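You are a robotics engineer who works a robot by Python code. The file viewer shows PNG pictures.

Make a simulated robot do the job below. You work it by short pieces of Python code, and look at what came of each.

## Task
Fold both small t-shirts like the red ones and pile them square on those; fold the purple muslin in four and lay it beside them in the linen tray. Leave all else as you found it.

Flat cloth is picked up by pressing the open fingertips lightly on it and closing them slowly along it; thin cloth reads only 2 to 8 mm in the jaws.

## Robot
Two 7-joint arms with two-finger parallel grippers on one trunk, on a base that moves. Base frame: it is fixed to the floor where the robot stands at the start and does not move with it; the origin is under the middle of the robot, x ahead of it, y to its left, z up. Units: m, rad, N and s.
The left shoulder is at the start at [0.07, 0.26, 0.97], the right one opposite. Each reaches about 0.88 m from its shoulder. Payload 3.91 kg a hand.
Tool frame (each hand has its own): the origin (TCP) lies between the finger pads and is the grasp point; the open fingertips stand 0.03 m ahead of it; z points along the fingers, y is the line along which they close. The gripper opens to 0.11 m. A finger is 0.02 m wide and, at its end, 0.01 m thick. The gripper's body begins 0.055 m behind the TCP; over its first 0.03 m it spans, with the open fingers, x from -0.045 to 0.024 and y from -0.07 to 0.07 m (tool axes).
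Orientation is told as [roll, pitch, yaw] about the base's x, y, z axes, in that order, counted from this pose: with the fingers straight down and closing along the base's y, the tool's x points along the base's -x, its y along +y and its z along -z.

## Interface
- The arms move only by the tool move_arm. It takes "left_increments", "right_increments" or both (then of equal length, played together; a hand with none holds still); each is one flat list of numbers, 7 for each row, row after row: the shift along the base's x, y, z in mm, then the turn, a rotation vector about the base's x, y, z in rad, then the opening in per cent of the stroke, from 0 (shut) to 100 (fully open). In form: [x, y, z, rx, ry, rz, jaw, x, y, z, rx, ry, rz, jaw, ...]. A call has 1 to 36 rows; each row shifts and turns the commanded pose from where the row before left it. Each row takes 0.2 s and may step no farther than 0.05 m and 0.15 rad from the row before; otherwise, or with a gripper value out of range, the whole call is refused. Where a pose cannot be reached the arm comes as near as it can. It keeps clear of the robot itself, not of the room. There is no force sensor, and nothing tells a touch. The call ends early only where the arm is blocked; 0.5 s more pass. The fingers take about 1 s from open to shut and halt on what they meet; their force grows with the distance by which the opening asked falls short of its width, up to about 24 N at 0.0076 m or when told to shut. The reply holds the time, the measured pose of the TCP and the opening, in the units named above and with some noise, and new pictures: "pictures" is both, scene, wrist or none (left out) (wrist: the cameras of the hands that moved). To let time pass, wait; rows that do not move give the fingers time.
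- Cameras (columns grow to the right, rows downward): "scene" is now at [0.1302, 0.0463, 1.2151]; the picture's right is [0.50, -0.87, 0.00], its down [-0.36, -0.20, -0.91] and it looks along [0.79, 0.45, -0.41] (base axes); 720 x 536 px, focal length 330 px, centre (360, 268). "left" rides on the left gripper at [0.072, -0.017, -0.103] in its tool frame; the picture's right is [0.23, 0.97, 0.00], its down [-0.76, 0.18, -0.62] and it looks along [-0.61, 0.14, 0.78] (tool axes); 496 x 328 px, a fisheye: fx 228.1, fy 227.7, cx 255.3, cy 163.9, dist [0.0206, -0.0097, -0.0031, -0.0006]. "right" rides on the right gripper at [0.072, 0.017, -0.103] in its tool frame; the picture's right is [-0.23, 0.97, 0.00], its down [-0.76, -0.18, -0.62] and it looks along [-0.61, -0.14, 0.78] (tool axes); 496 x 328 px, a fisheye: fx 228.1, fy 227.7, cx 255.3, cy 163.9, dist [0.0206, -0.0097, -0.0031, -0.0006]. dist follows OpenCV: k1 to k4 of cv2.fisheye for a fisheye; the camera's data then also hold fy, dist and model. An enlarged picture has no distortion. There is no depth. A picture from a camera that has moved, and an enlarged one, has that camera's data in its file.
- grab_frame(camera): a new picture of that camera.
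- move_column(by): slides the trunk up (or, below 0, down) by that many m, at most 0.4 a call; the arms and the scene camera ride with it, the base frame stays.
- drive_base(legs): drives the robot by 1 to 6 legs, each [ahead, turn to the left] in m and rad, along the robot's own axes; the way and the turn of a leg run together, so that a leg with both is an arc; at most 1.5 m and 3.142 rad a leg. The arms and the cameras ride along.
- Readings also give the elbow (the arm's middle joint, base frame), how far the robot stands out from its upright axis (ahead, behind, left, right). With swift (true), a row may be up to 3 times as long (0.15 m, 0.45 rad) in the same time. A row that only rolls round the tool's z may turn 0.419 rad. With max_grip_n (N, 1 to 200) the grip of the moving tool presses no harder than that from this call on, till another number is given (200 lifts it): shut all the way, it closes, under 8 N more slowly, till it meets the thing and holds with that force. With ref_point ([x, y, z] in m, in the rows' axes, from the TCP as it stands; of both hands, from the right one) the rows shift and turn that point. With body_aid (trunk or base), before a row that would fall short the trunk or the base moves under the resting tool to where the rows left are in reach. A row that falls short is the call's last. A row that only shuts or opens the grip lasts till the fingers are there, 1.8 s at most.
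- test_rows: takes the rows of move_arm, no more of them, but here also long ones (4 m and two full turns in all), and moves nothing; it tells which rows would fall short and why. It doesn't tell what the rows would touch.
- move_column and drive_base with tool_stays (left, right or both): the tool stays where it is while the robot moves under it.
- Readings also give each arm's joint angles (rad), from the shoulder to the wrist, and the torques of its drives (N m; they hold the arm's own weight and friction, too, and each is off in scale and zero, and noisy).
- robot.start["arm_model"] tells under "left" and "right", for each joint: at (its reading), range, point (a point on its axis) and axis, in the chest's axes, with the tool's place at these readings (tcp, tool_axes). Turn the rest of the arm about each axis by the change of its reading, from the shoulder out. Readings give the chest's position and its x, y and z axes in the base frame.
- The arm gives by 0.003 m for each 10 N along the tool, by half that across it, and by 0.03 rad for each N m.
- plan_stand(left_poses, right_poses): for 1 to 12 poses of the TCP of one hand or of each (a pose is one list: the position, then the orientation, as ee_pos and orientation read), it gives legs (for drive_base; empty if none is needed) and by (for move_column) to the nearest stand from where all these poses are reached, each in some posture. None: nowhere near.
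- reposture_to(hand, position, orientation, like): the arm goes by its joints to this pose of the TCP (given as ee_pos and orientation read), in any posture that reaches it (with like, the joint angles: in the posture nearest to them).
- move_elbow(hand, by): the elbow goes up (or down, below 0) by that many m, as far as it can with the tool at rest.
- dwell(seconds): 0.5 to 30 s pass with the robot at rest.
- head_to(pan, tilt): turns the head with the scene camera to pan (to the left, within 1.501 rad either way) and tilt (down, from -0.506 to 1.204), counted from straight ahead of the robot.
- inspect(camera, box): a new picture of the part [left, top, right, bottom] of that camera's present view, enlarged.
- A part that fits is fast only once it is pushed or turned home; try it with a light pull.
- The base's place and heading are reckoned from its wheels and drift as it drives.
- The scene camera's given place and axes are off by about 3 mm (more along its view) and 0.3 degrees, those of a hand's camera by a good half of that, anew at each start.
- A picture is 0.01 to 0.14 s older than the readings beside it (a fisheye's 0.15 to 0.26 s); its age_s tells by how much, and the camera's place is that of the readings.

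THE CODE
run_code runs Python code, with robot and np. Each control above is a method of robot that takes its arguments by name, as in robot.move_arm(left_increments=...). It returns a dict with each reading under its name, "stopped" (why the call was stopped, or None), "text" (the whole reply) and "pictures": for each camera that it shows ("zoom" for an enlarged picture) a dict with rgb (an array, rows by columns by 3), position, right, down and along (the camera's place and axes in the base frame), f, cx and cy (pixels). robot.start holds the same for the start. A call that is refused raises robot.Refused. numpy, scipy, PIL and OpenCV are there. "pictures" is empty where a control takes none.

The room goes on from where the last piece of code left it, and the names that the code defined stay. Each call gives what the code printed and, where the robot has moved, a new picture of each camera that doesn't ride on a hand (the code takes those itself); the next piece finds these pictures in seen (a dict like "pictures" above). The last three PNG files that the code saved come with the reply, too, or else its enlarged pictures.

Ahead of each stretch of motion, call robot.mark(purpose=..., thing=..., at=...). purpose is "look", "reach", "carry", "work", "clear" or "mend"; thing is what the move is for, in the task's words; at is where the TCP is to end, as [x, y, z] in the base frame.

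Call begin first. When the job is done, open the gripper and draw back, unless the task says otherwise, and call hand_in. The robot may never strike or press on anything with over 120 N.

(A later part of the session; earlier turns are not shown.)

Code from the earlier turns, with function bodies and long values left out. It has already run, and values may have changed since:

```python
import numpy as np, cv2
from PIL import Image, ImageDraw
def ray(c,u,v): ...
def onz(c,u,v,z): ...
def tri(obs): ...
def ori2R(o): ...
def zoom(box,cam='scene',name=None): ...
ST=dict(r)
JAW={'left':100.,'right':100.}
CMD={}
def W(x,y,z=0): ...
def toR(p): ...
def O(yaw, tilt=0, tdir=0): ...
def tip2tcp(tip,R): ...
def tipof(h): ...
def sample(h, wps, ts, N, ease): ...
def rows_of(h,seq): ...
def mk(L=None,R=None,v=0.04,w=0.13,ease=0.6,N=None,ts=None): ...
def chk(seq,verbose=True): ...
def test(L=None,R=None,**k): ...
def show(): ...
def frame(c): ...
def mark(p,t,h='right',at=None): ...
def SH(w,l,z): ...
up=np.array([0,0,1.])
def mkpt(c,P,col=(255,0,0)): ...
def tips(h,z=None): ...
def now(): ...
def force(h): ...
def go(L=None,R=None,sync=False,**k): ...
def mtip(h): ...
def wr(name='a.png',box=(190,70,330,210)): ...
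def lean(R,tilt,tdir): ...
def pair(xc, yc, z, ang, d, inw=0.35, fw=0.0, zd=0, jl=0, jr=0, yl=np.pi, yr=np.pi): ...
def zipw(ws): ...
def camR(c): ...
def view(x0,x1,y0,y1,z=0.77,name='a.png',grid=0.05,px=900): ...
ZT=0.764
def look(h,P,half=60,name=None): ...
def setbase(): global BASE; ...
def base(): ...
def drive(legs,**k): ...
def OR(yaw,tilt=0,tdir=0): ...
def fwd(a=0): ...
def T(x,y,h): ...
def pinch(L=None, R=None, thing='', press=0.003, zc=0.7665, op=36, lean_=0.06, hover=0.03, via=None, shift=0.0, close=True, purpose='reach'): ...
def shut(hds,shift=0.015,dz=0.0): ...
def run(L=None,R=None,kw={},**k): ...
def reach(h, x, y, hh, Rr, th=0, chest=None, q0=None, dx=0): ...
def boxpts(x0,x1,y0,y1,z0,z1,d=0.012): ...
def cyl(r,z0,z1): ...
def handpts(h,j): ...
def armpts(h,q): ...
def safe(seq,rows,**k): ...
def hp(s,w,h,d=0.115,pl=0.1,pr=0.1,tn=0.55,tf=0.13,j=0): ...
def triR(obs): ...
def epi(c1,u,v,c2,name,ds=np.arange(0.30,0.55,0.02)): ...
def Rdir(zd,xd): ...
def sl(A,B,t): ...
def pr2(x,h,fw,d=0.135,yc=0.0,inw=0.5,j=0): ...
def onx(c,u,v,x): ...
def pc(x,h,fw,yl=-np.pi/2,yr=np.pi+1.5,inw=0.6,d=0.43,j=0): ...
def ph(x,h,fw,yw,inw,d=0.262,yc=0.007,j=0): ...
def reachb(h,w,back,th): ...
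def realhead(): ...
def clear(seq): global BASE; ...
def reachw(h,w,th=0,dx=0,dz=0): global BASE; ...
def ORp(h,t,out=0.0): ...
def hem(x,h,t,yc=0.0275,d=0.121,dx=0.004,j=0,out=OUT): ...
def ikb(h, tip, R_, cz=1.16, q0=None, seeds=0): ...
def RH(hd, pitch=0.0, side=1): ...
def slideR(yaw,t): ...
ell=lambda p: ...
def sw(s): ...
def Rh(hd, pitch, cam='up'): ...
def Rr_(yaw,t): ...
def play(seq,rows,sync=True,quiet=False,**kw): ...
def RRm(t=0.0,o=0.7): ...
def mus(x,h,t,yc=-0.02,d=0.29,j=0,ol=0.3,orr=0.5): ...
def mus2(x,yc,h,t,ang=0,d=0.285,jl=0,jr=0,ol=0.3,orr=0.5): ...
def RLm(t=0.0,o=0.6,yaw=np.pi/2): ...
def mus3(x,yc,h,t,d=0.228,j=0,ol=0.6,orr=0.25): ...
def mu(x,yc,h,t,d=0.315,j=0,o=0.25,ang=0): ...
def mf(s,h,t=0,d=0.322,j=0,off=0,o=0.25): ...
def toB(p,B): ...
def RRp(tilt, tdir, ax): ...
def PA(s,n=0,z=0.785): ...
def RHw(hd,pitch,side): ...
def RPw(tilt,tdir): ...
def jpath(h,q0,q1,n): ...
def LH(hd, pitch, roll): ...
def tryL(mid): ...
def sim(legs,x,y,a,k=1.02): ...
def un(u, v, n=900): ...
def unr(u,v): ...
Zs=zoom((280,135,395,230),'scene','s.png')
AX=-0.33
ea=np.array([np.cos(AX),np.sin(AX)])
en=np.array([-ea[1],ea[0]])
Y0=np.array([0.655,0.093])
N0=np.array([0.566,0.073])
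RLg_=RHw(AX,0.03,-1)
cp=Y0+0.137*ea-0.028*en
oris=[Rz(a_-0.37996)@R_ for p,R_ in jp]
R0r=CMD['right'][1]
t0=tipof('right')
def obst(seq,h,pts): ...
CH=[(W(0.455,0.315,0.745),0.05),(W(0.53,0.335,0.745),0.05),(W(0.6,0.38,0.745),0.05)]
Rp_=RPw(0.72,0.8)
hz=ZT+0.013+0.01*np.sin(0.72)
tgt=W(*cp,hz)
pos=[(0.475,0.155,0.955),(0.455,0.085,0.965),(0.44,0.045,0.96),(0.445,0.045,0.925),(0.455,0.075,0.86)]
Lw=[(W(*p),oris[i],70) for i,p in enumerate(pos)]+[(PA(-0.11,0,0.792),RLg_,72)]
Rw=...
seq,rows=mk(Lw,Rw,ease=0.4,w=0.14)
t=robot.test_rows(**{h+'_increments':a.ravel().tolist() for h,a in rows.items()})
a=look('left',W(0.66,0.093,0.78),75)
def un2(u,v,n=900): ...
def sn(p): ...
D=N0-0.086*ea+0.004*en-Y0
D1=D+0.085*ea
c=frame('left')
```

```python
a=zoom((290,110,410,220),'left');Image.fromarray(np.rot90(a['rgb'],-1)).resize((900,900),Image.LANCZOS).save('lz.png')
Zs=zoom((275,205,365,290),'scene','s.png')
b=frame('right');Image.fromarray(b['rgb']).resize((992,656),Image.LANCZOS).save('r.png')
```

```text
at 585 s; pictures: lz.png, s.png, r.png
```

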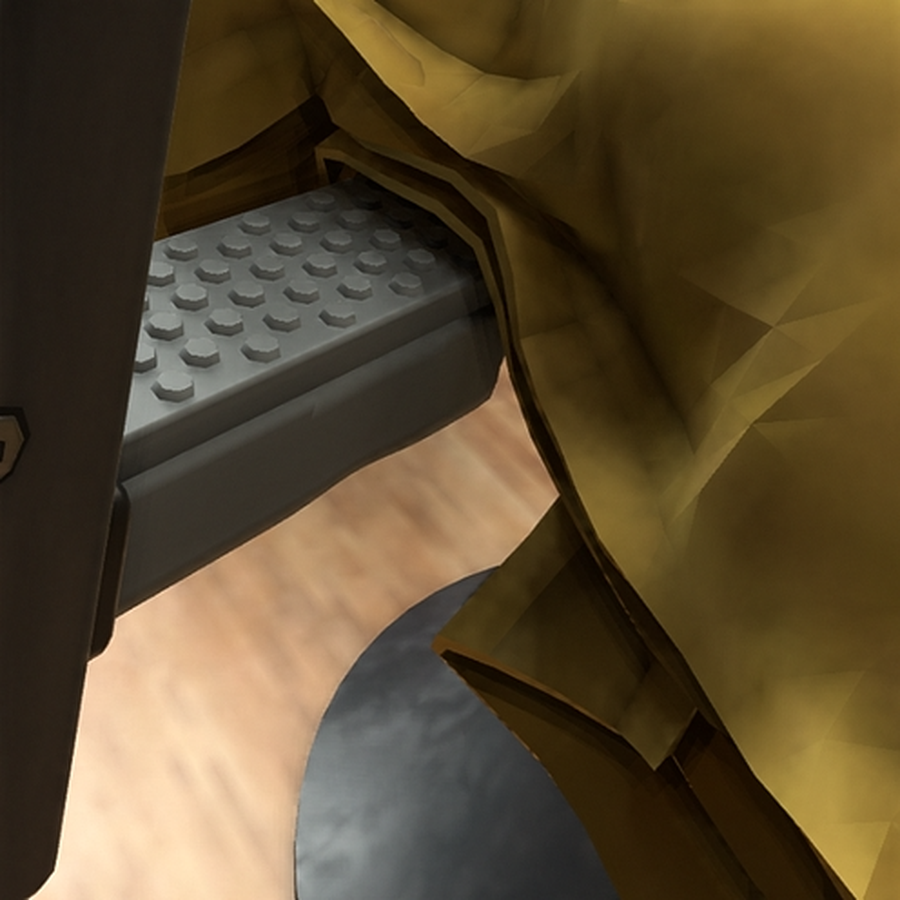

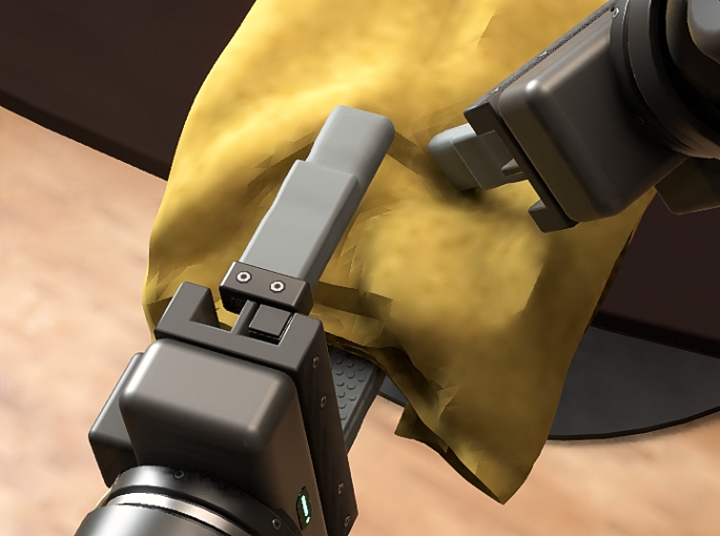

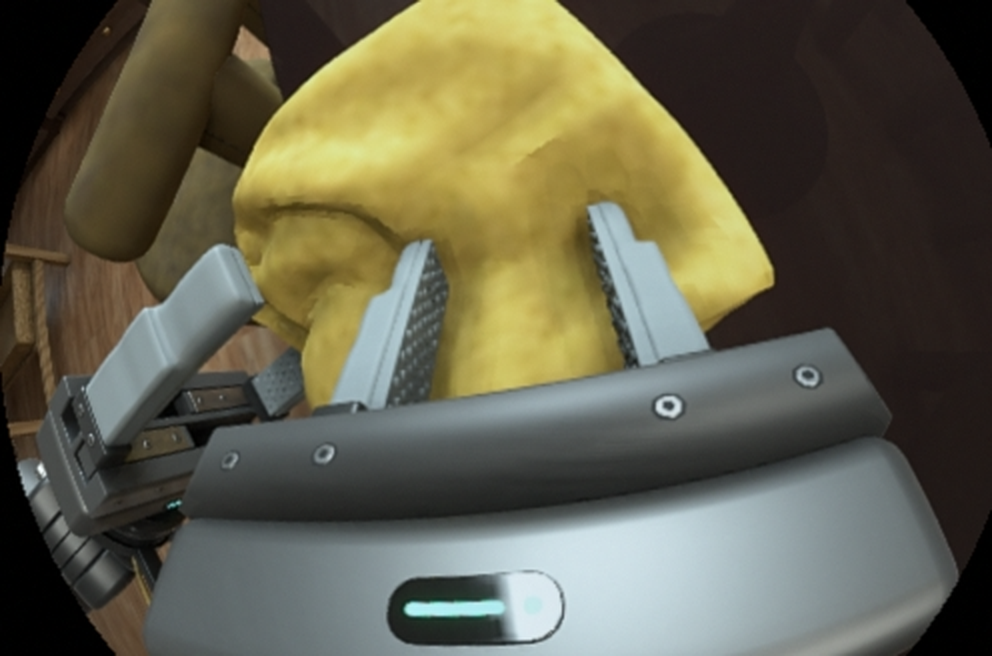

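```python
Ru=RHw(AX,-0.4,-1)
Lw=[(PA(-0.045,0,0.79),RHw(AX,-0.02,-1),80),(PA(-0.075,0,0.765),RHw(AX,-0.2,-1),90),(PA(-0.09,0,0.735),Ru,95)]
seq,rows=mk(Lw,None,v=0.016,w=0.07,ease=0.4);print(obst(seq,'left',CH).min());res=chk(seq)
t=robot.test_rows(**{h+'_increments':a.ravel().tolist() for h,a in rows.items()});print(t['text'])
assert 'every row' in t['text']
mark('mend','yellow t-shirt',at=PA(-0.04,0,0.755))
play(seq,rows,sync=False);show()
c=frame('left');Image.fromarray(np.rot90(c['rgb'],-1)).resize((656,992),Image.LANCZOS).save('l.png')
a=look('left',PA(-0.03,0,0.74),90);Image.fromarray(np.rot90(a['rgb'],-1)).resize((900,900),Image.LANCZOS).save('lz.png')
Zs=zoom((275,205,365,290),'scene','s.png')
```

```text
0.08
left rows 8 max err 0.0000 0.000 min margin 0.63 at 7 q end [-0.03  0.23 -0.88  1.37  0.75  0.65  1.96]
every row is in reach
t 587.6 err mm {'left': [1.4, 1.3, -0.9]}
left tip [ 1.1053 -0.7533  0.7341] robot [0.4824 0.1012] ori [-1.973, 0.004, 2.616] grip 0.1047 q [ 0.11  0.27 -1.21  1.27  1.11  0.52  2.18]
right tip [ 1.1945 -0.6449  0.7827] robot [0.6062 0.035 ] ori [-0.004, 0.72, -0.971] grip 0.0495 q [ 1.56  0.19 -2.14  1.62 -0.37 -0.43 -1.1 ]
at 588 s; pictures: scene, l.png, lz.png, s.png
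```

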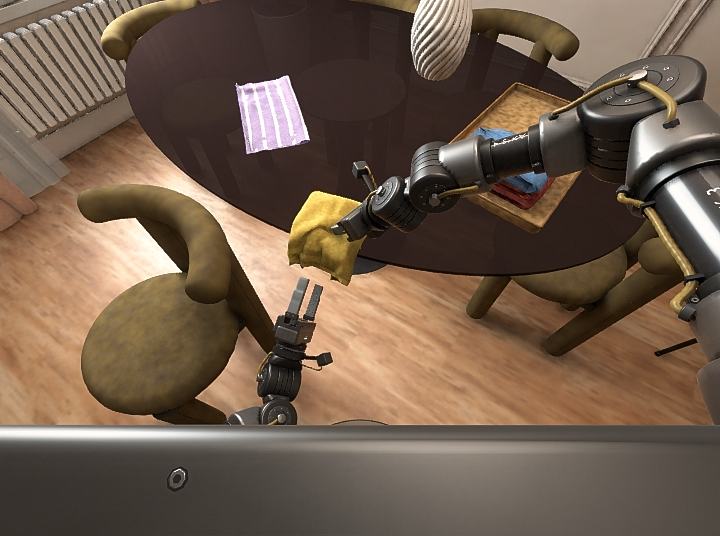

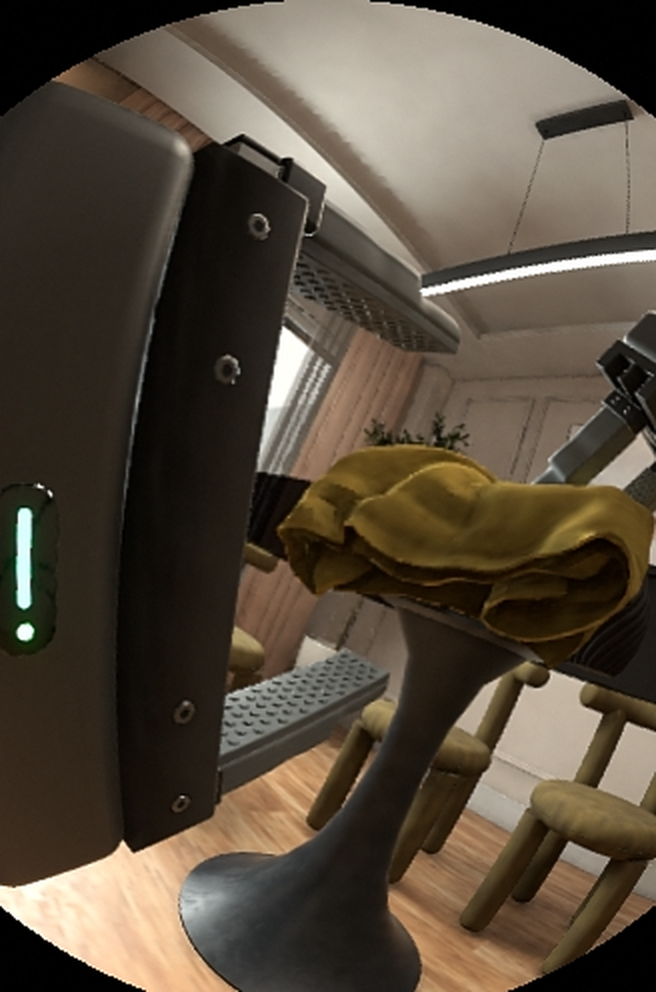

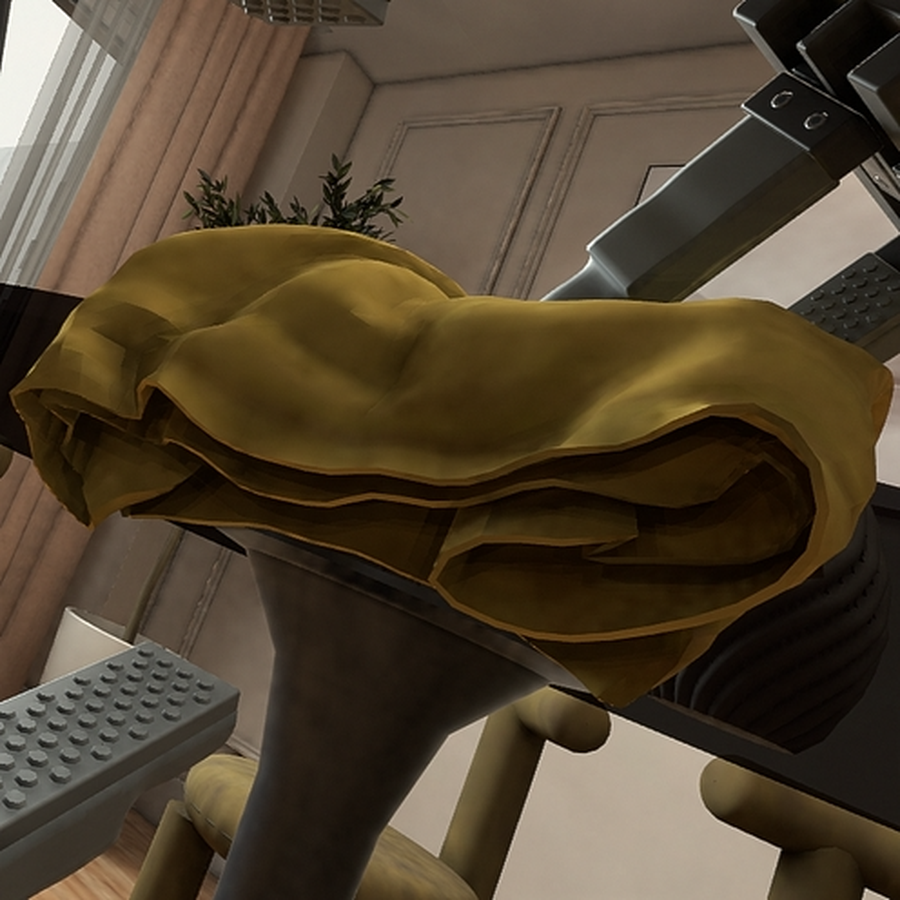

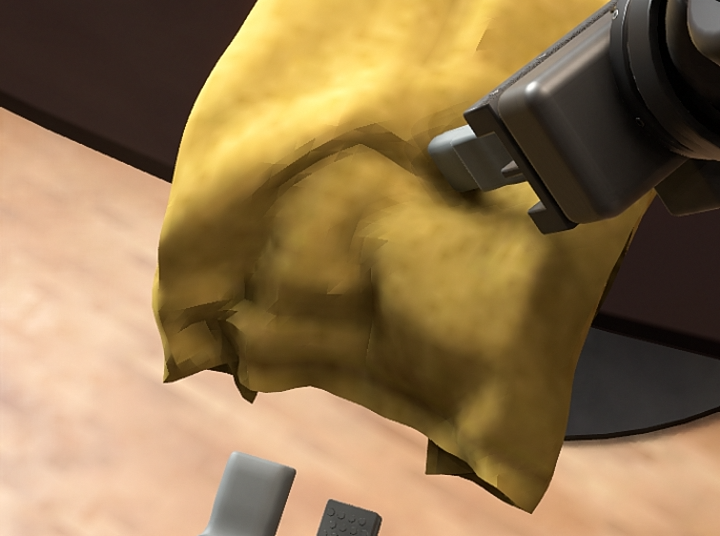

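```python
def sN(p): d=toR(p)[:2]-N0;return np.round([d@ea,d@en,p[2]],3)
print('cam',sN(np.array(a['position'])))
print('hem right',sN(tri([(Zs,533,512),(a,*un2(815,470))])[0]),'flap tip',sN(tri([(Zs,426,473),(a,*un2(432,578))])[0]),'hem left',sN(tri([(Zs,166,381),(a,*un2(12,395))])[0]),'left flap',sN(tri([(Zs,251,402),(a,*un2(92,527))])[0]),'hem mid',sN(tri([(Zs,310,387),(a,*un2(250,455))])[0]))
for nm,uv in dict(ln=(130,515),mid=(300,533),r=(425,580),rs=(612,707)).items():
    o,d=ray(a,*un2(*uv));print(nm,[sN(o+d*t).tolist() for t in(0.16,0.18,0.2,0.22,0.24)])
```

```text
cam [-0.217 -0.074  0.696]
hem right [-0.075 -0.075  0.741] flap tip [-0.057 -0.028  0.712] hem left [-0.054  0.078  0.716] left flap [-0.04   0.052  0.696] hem mid [-0.042  0.021  0.724]
ln [[-0.083, 0.013, 0.7], [-0.066, 0.024, 0.701], [-0.049, 0.035, 0.701], [-0.032, 0.046, 0.702], [-0.015, 0.057, 0.702]]
mid [[-0.07, -0.012, 0.709], [-0.052, -0.004, 0.711], [-0.033, 0.004, 0.713], [-0.015, 0.012, 0.714], [0.003, 0.019, 0.716]]
r [[-0.063, -0.032, 0.71], [-0.044, -0.026, 0.712], [-0.025, -0.021, 0.714], [-0.006, -0.016, 0.716], [0.014, -0.01, 0.717]]
rs [[-0.058, -0.061, 0.704], [-0.038, -0.059, 0.704], [-0.018, -0.058, 0.705], [0.002, -0.056, 0.706], [0.022, -0.054, 0.707]]
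at 588 s; pictures: none, as the robot has not moved
```

```python
def scoop(s,z,p,j,n=0.002):
    w=0.0011*j/2 if j>0 else 0.004
    return (PA(s-w*np.sin(p),n,z+w*np.cos(p)),RHw(AX,-p,-1),j)
Lw=[scoop(-0.03,0.688,0.5,95),scoop(0.002,0.70,0.55,95),scoop(0.004,0.718,0.55,95),scoop(-0.010,0.732,0.48,93),scoop(-0.015,0.746,0.36,88),scoop(-0.014,0.756,0.25,80)]
seq,rows=mk(Lw,None,v=0.011,w=0.06,ease=0.3);print(obst(seq,'left',CH).min());res=chk(seq);clear(seq)
t=robot.test_rows(**{h+'_increments':a_1.ravel().tolist() for h,a_1 in rows.items()});print(t['text'])
assert 'every row' in t['text']
play(seq,rows,sync=False);show()
c=frame('left');Image.fromarray(np.rot90(c['rgb'],-1)).resize((656,992),Image.LANCZOS).save('l.png')
a=zoom((280,100,410,220),'left');Image.fromarray(np.rot90(a['rgb'],-1)).resize((900,900),Image.LANCZOS).save('lz.png')
Zs=zoom((275,205,365,290),'scene','s.png')
```

```text
0.08
left rows 14 max err 0.0000 0.000 min margin 0.45 at 5 q end [ 0.02  0.25 -0.78  1.67  0.51  0.22  1.78]
hand gap 0.025 arm gap 0.123 lowest body z 0.545
every row is in reach
t 590.8 err mm {'left': [-0.5, 1.9, 0.4]}
left tip [ 1.1346 -0.6955  0.7991] robot [0.5448 0.0838] ori [-1.824, 0.005, 2.613] grip 0.0879 q [ 0.28  0.38 -1.3   1.6   0.99  0.09  2.  ]
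right tip [ 1.1945 -0.6448  0.7827] robot [0.6063 0.035 ] ori [-0.004, 0.72, -0.971] grip 0.0495 q [ 1.56  0.19 -2.14  1.62 -0.37 -0.43 -1.1 ]
at 591 s; pictures: scene, l.png, lz.png, s.png
```

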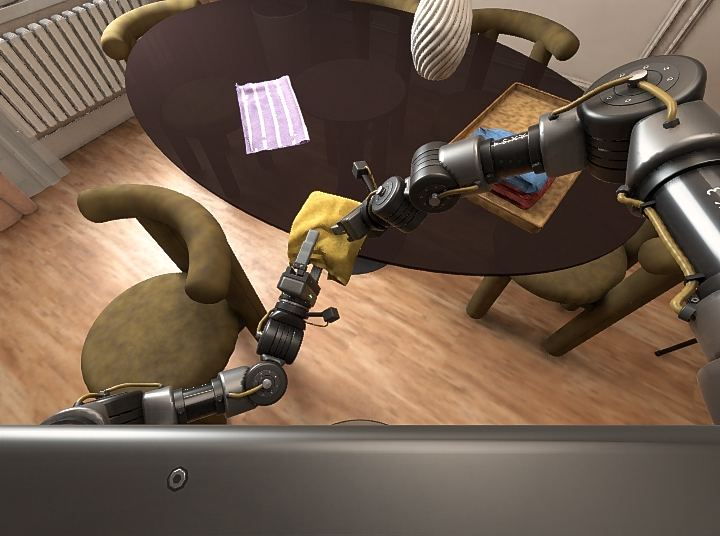

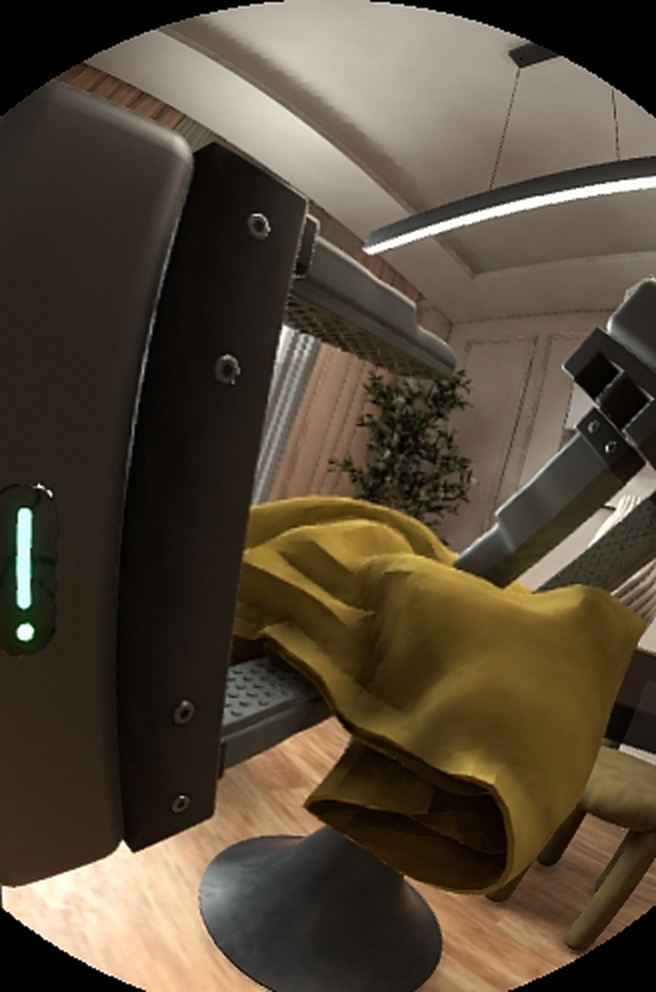

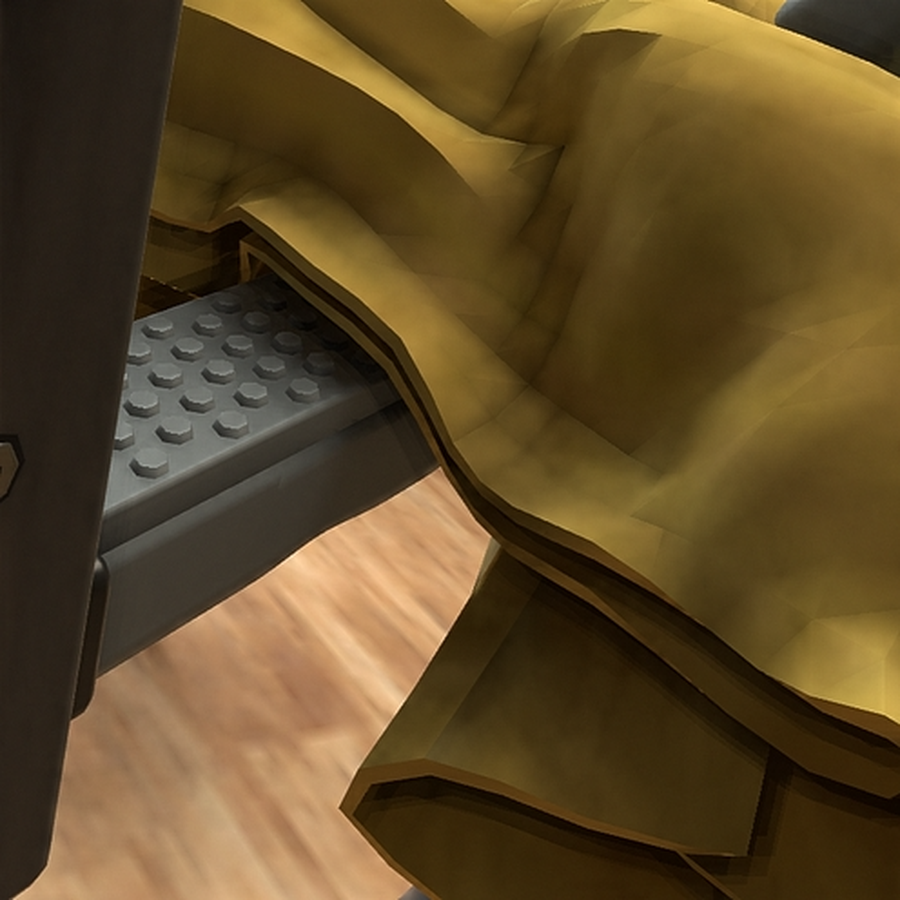

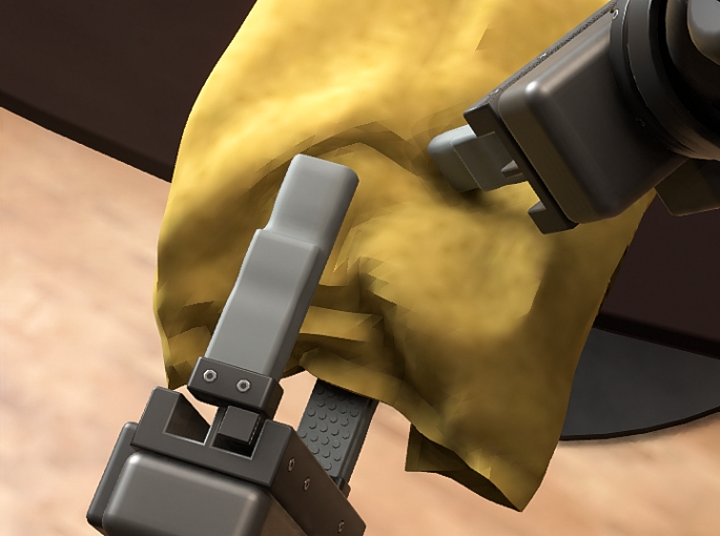

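```python
Rm_=ori2R(ST['left_orientation']);tp_=mtip('left');ny=Rm_[:,1]*np.sign(Rm_[2,1]);pad=tp_-ny*ST['left_grip_width']/2
for uv,hgt in(((330,315),0.002),((130,470),0.0),((250,250),0.004)):
    o,d=ray(a,*un2(*uv));t_=((pad+ny*hgt-o)@ny)/(d@ny);p=o+d*t_;print(uv,((p-pad)@Rm_).round(3))
o,d=ray(Zs,340,388);t_=((pad+ny*0.003-o)@ny)/(d@ny);print(((o+d*t_-pad)@Rm_).round(3))
```

```text
(330, 315) [ 0.006 -0.002 -0.048]
(130, 470) [ 0.011  0.    -0.074]
(250, 250) [-0.005 -0.004 -0.048]
[-0.002 -0.003 -0.042]
at 591 s; pictures: none, as the robot has not moved
```

```python
Lw=[scoop(-0.0135,0.757,0.22,52),scoop(-0.013,0.759,0.18,24),scoop(-0.012,0.761,0.15,0),scoop(-0.0122,0.7612,0.15,0)]
go(L=Lw,ts=[0,2,4,5.5,6.5],ease=0);show()
c=frame('left');Image.fromarray(np.rot90(c['rgb'],-1)).resize((656,992),Image.LANCZOS).save('l.png')
Zm=view(0.43,0.78,-0.12,0.23,ZT+0.01,'v.png',grid=0.02)
```

```text
t 592.9 err mm {'left': [-0.6, -0.8, 1.6]}
left tip [ 1.1407 -0.6877  0.7669] robot [0.5537 0.0794] ori [-1.725, 0.004, 2.612] grip 0.0073 q [ 0.28  0.37 -1.28  1.55  0.93  0.02  2.03]
right tip [ 1.1946 -0.645   0.7829] robot [0.6061 0.0349] ori [-0.004, 0.72, -0.971] grip 0.0494 q [ 1.56  0.19 -2.14  1.62 -0.37 -0.43 -1.1 ]
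at 593 s; pictures: scene, l.png, v.png
```

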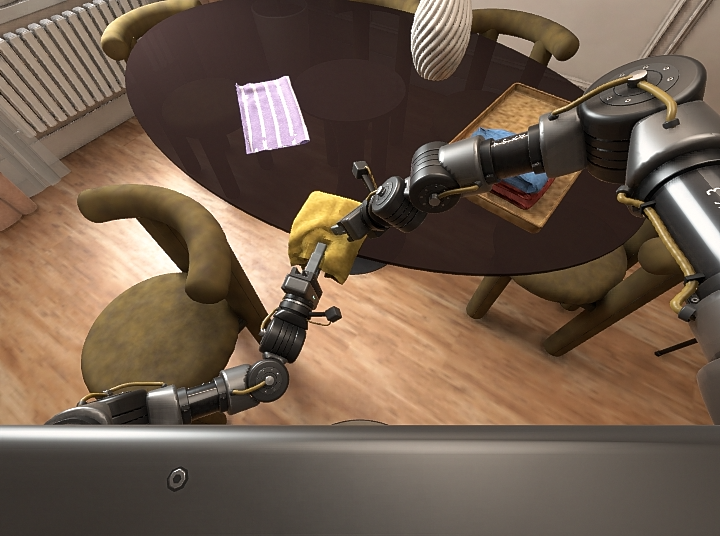

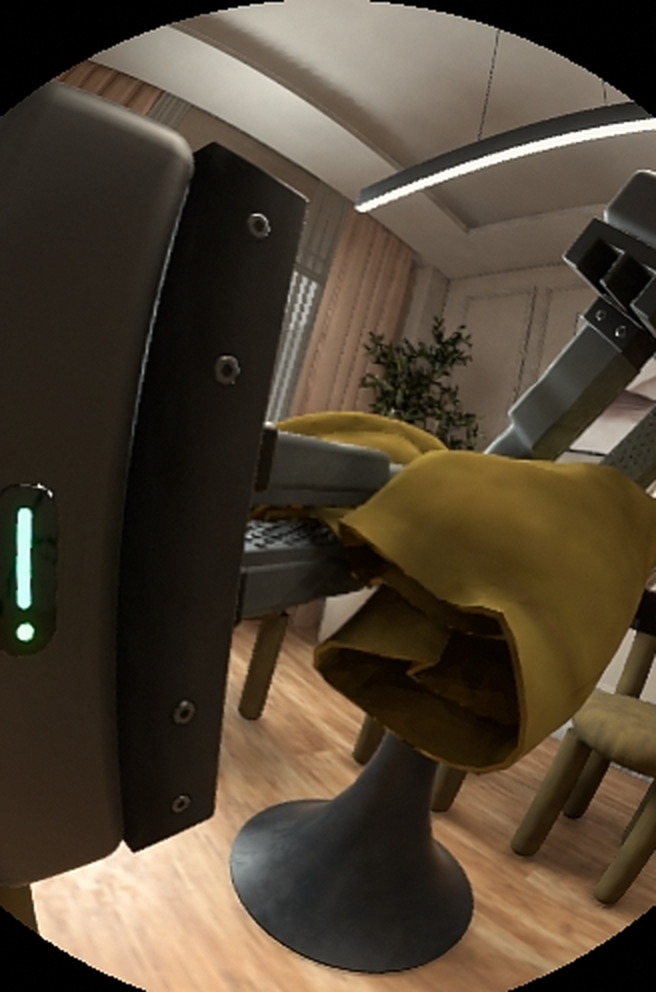

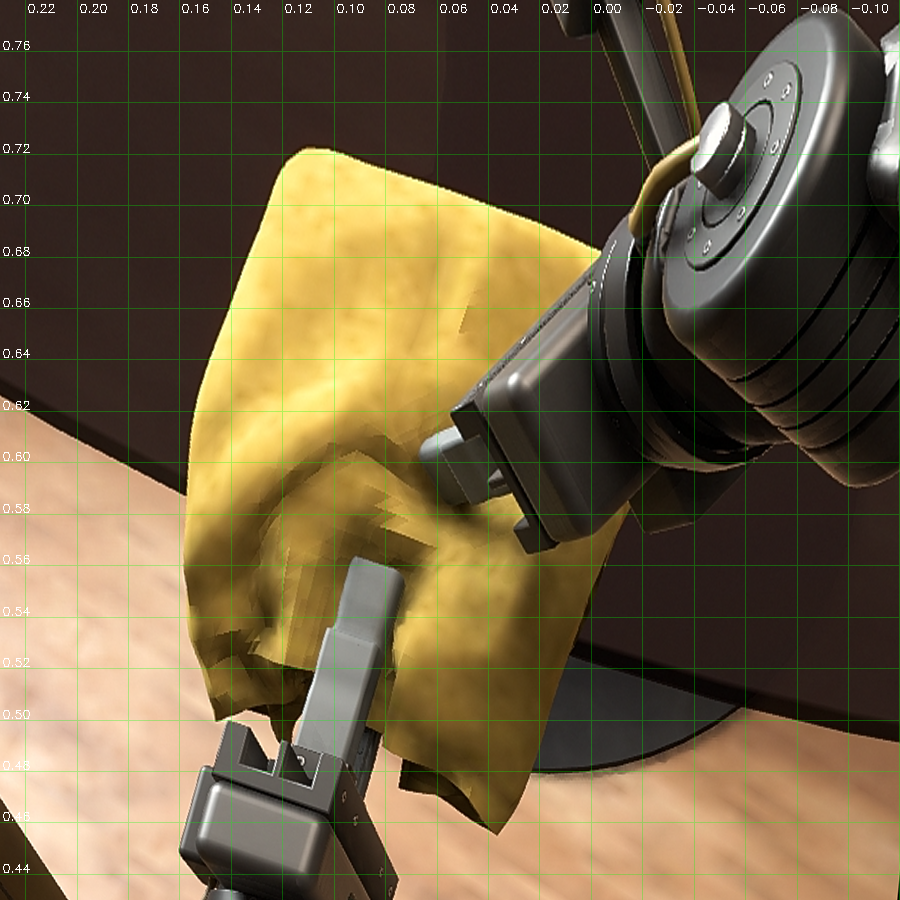

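```python
t0=tipof('right');Rtr=OR(np.pi)
Lw=[(tipof('left')+0.002*up,CMD['left'][1],0),(PA(-0.012,0,0.80),LH(AX-0.05,0.1,0),0),(W(0.575,0.065,0.87),LH(-0.8,0.5,0.1),0),(W(0.59,0.06,0.945),LH(-1.3,0.9,0.35),0),(W(0.59,0.06,0.985),LH(-1.5,1.2,1.1),0)]
Rw=[(t0+0.04*up-0.02*Rp_[:,2],Rp_,45),(W(0.585,-0.10,0.89),sl(Rp_,Rtr,0.3),45),(W(0.53,-0.19,0.95),sl(Rp_,Rtr,0.65),45),(W(0.47,-0.23,0.98),sl(Rp_,Rtr,0.95),45),(W(0.44,-0.24,0.99),Rtr,45)]
seq,rows=mk(Lw,Rw,ts=[0,2.5,5.5,10.5,16.5,23.5],ease=0.3,w=0.14);print(obst(seq,'left',CH).min());res=chk(seq);clear(seq)
t=robot.test_rows(**{h+'_increments':a_1[:36].ravel().tolist() for h,a_1 in rows.items()});print(t['text'])
assert 'every row' in t['text']
mark('carry','yellow t-shirt',at=W(0.48,0.09,1.10))
play(seq,rows,sync=False);show()
Zs=zoom((260,70,410,240),'scene','s.png')
c=frame('left');c2=frame('right');Image.fromarray(np.hstack([c['rgb'],c2['rgb']])).resize((1488,492),Image.LANCZOS).save('w.png')
```

```text
0.08
left rows 27 max err 0.0000 0.000 min margin 0.23 at 13 q end [ 1.93  0.31 -1.88  1.49 -1.02  0.46  1.85]
right rows 27 max err 0.0000 0.000 min margin 0.31 at 26 q end [ 2.26  0.59 -2.1   2.18 -1.15  0.4  -0.05]
hand gap 0.034 arm gap 0.162 lowest body z 0.664
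every row is in reach
t 598.7 err mm {'left': [-0.1, 2.9, -1.8], 'right': [0.4, 0.4, 0.3]}
left tip [ 1.1667 -0.653   0.9832] robot [0.5928 0.0607] ori [-0.174, -0.328, 0.372] grip 0.0064 q [ 1.81  0.32 -1.64  1.44 -1.25  0.35  1.74]
right tip [ 1.4319 -0.8615  0.9903] robot [ 0.4405 -0.2403] ori [-0.001, 0.001, -1.767] grip 0.0495 q [ 2.26  0.59 -2.09  2.18 -1.16  0.39 -0.05]
at 599 s; pictures: scene, s.png, w.png
```

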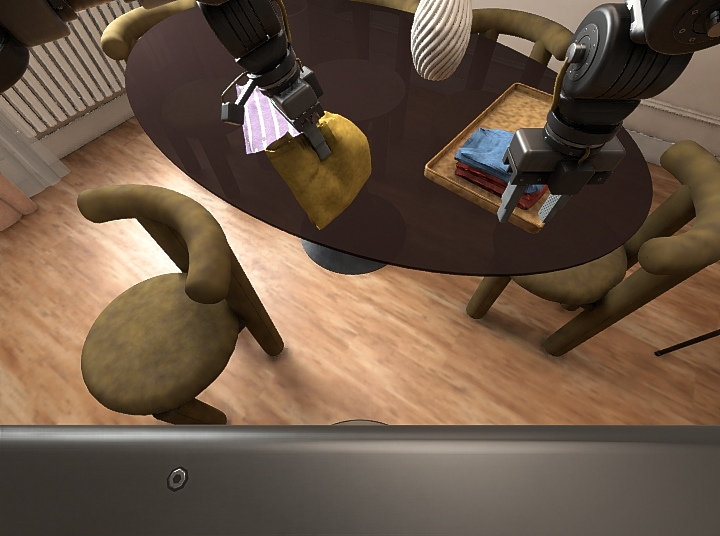

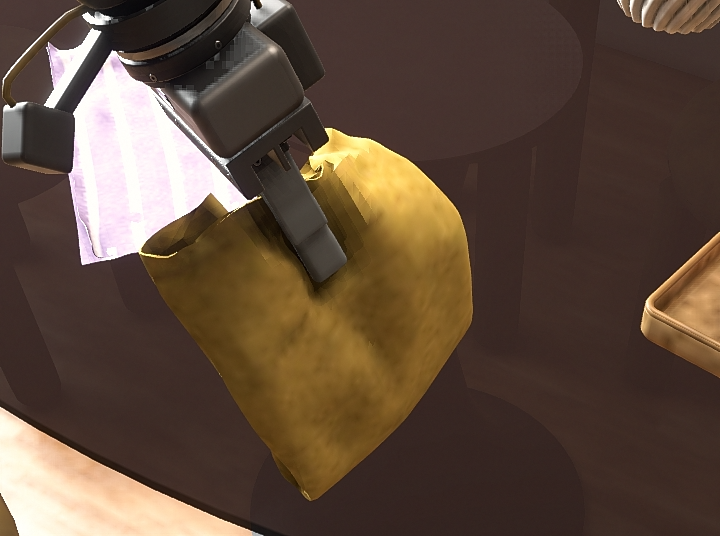

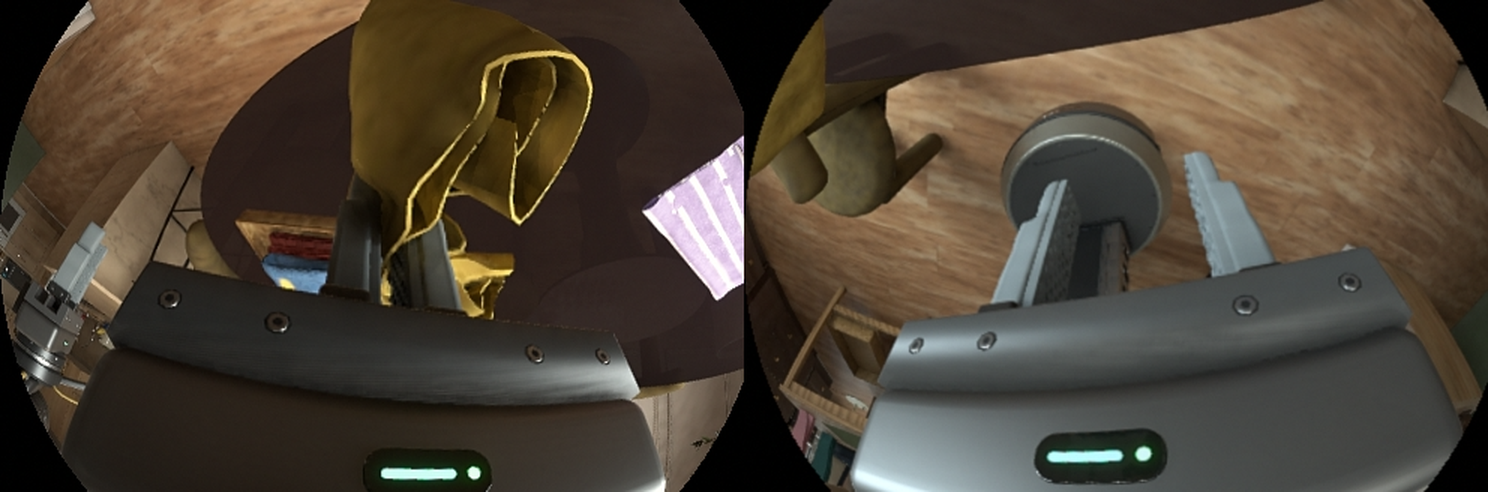

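```python
run(L=[(W(0.54,0.07,1.035),LH(-1.55,1.3,2.1),0),(W(0.49,0.07,1.075),LH(-1.6,1.3,np.pi),0)],w=0.135,ease=0.4)
drive([[0.21,-0.62],[0.16,0]]);JAW['left']=0.;show()
Zm=view(0.3,0.75,-0.12,0.32,0.845,'v.png',grid=0.02)
c=frame('left');c2=frame('right');Image.fromarray(np.hstack([c['rgb'],c2['rgb']])).resize((1488,492),Image.LANCZOS).save('w.png')
```

```text
left rows 18 max err 0.0000 0.000 min margin 0.35 at 0 q end [ 2.24  0.36 -1.9   1.83 -1.01  0.6   0.02]
hand gap 0.195 arm gap 0.214 lowest body z 1.051
t 603.3 err mm {'left': [-0.3, 2.3, -0.6]}
t 607.5 base [1.3249, -0.9686, 0.745] (array([ 1.3237, -0.9637,  1.1574]), np.float64(0.7429608123008898))
left tip [ 1.6371 -0.581   1.0753] robot [0.4897 0.0698] ori [0.272, 0.0, -2.427] grip 0.0059 q [ 2.16  0.37 -1.77  1.81 -1.14  0.57 -0.02]
right tip [ 1.8088 -0.8428  0.991 ] robot [ 0.4392 -0.2391] ori [0.0, 0.002, -2.397] grip 0.0495 q [ 2.26  0.59 -2.09  2.18 -1.16  0.4  -0.05]
at 609 s; pictures: scene, v.png, w.png
```

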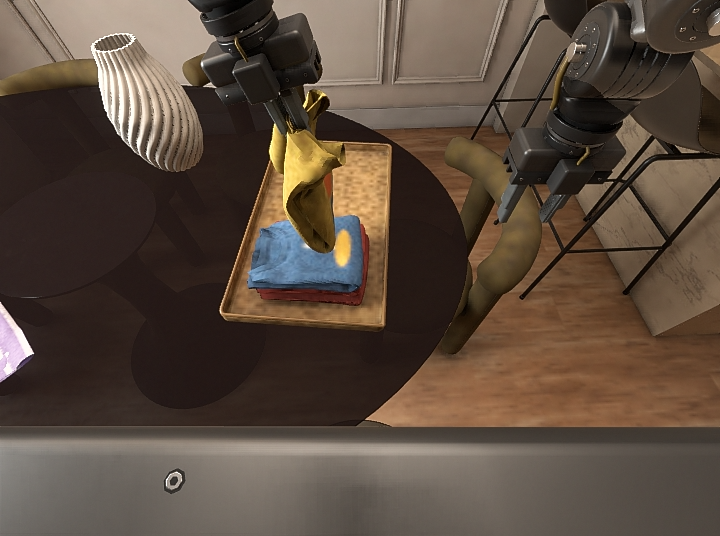

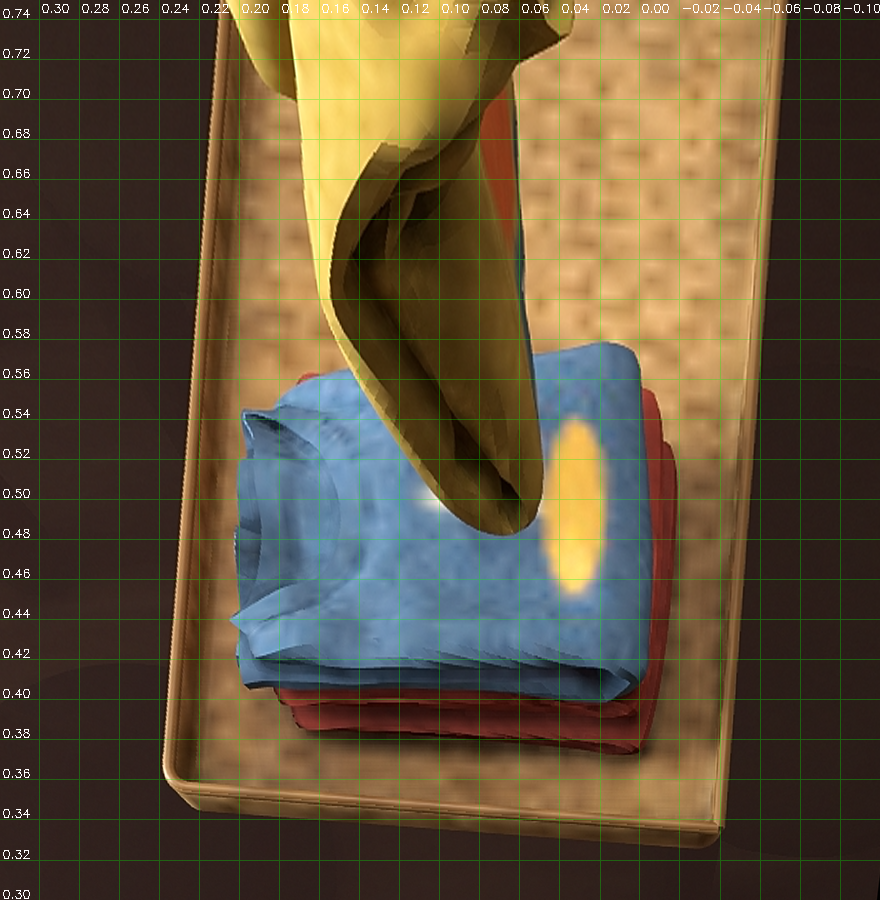

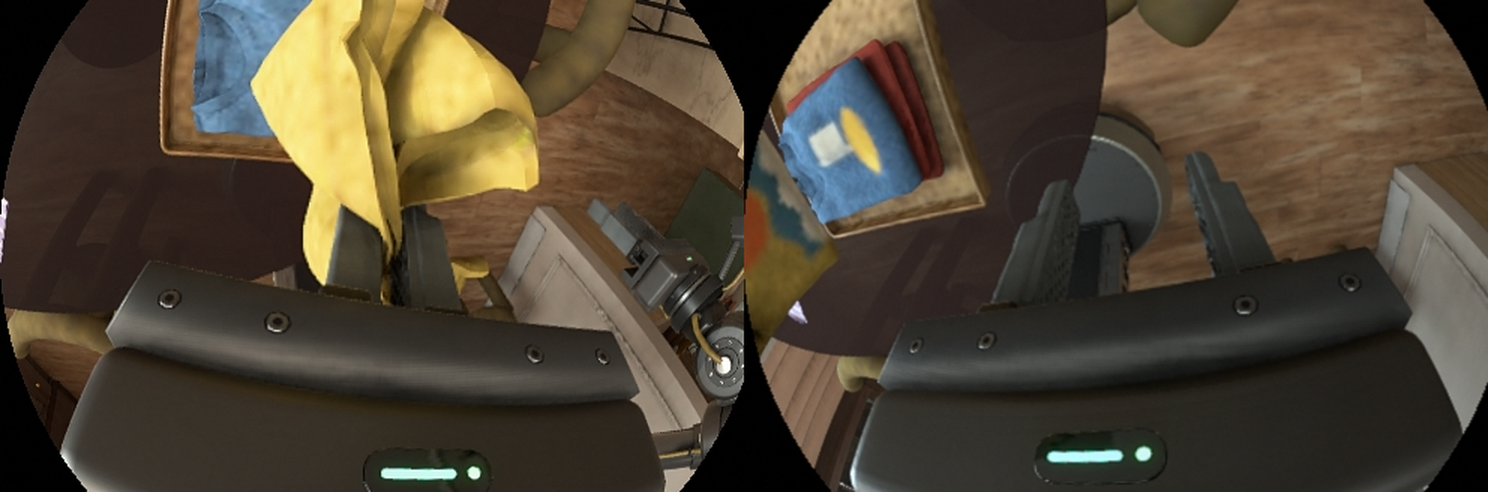

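```python
mark('carry','yellow t-shirt',at=W(0.495,0.175,0.865))
run(L=[(W(0.495,0.028,1.03),RHw(-1.66,1.1,1),0)],v=0.02,w=0.08);show()
Zs=zoom((260,130,420,315),'scene','s.png')
zr=zoom((0,20,140,160),'right');Image.fromarray(zr['rgb']).resize((992,992),Image.LANCZOS).save('rz.png')
c=frame('left');Image.fromarray(c['rgb']).resize((992,656),Image.LANCZOS).save('l.png')
```

```text
left rows 4 max err 0.0000 0.000 min margin 0.42 at 0 q end [ 2.01  0.41 -1.78  1.84 -0.92  0.45 -0.03]
hand gap 0.173 arm gap 0.203 lowest body z 1.074
t 610.5 err mm {'left': [1.3, -0.1, 0.5]}
left tip [ 1.6706 -0.6083  1.0305] robot [0.496  0.0271] ori [0.471, 0.001, -2.487] grip 0.0058 q [ 1.98  0.41 -1.73  1.84 -0.97  0.44 -0.04]
right tip [ 1.8097 -0.8416  0.9903] robot [ 0.4406 -0.2389] ori [0.0, 0.001, -2.397] grip 0.0495 q [ 2.26  0.59 -2.09  2.18 -1.16  0.4  -0.04]
at 612 s; pictures: scene, s.png, rz.png, l.png
```

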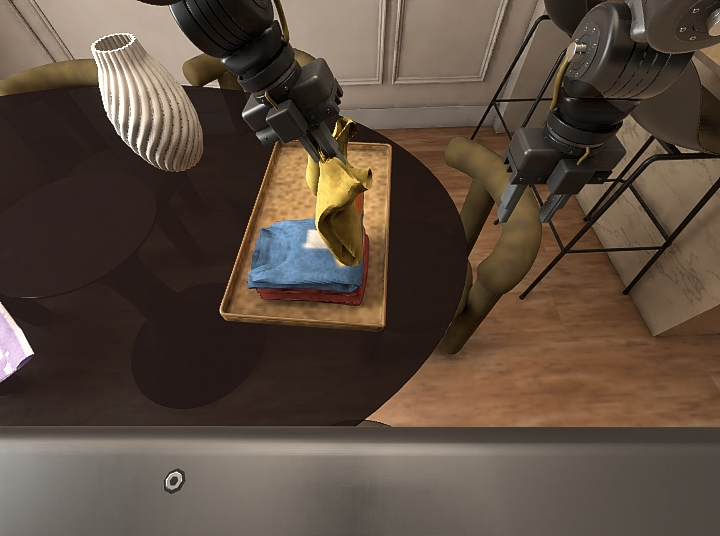

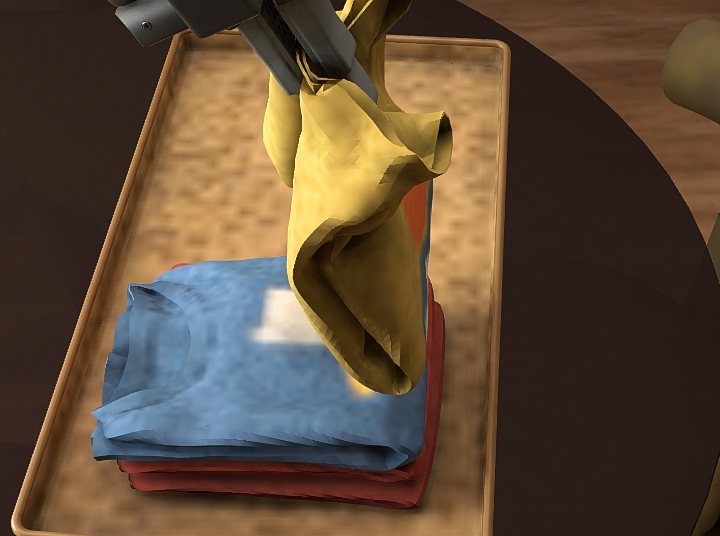

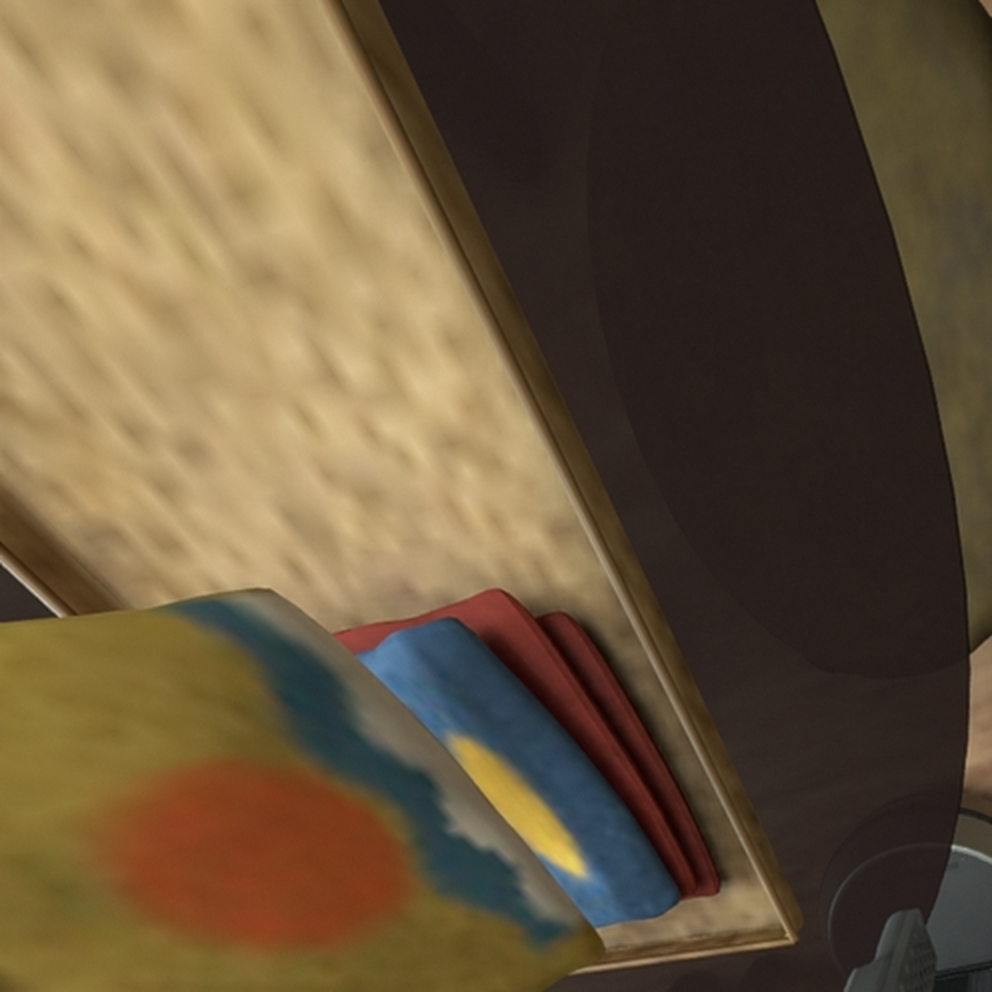

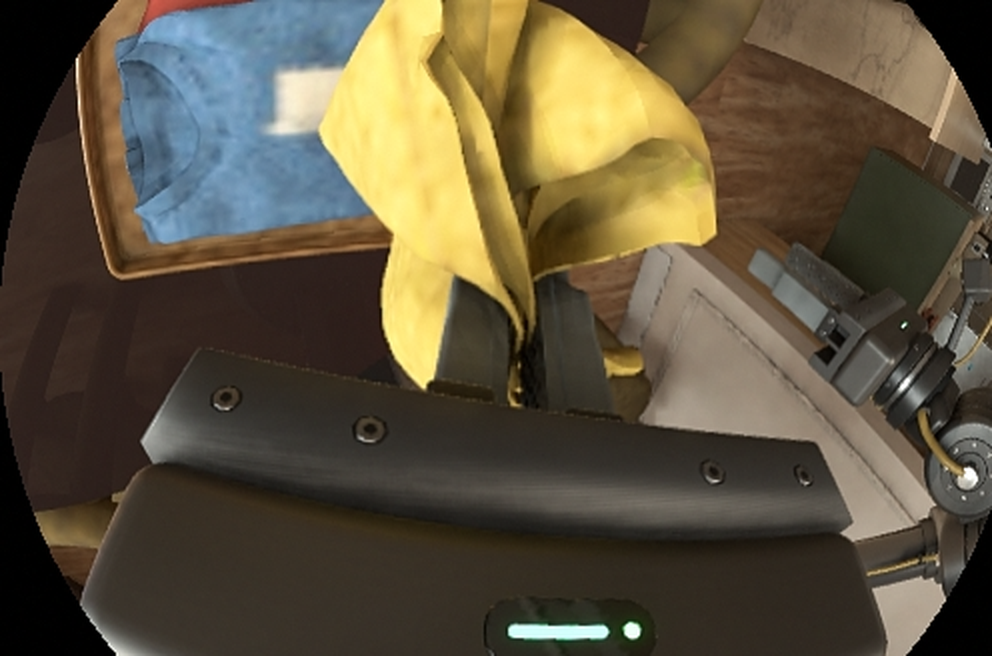

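```python
print(base(), JAW)
```

```text
(array([ 1.3237, -0.9637,  1.1574]), np.float64(0.7429608123008898)) {'left': np.float64(0.0), 'right': np.float64(45.0)}
at 612 s; pictures: none, as the robot has not moved
```

```python
s=frame('scene');Image.fromarray(s['rgb']).save('s.png')
Image.fromarray(Zs['rgb']).save('a.png');Image.fromarray(zr['rgb']).save('b.png')
print(Zs['rgb'].shape,zr['rgb'].shape)
```

```text
(536, 720, 3) (496, 496, 3)
at 612 s; pictures: s.png, a.png, b.png
```

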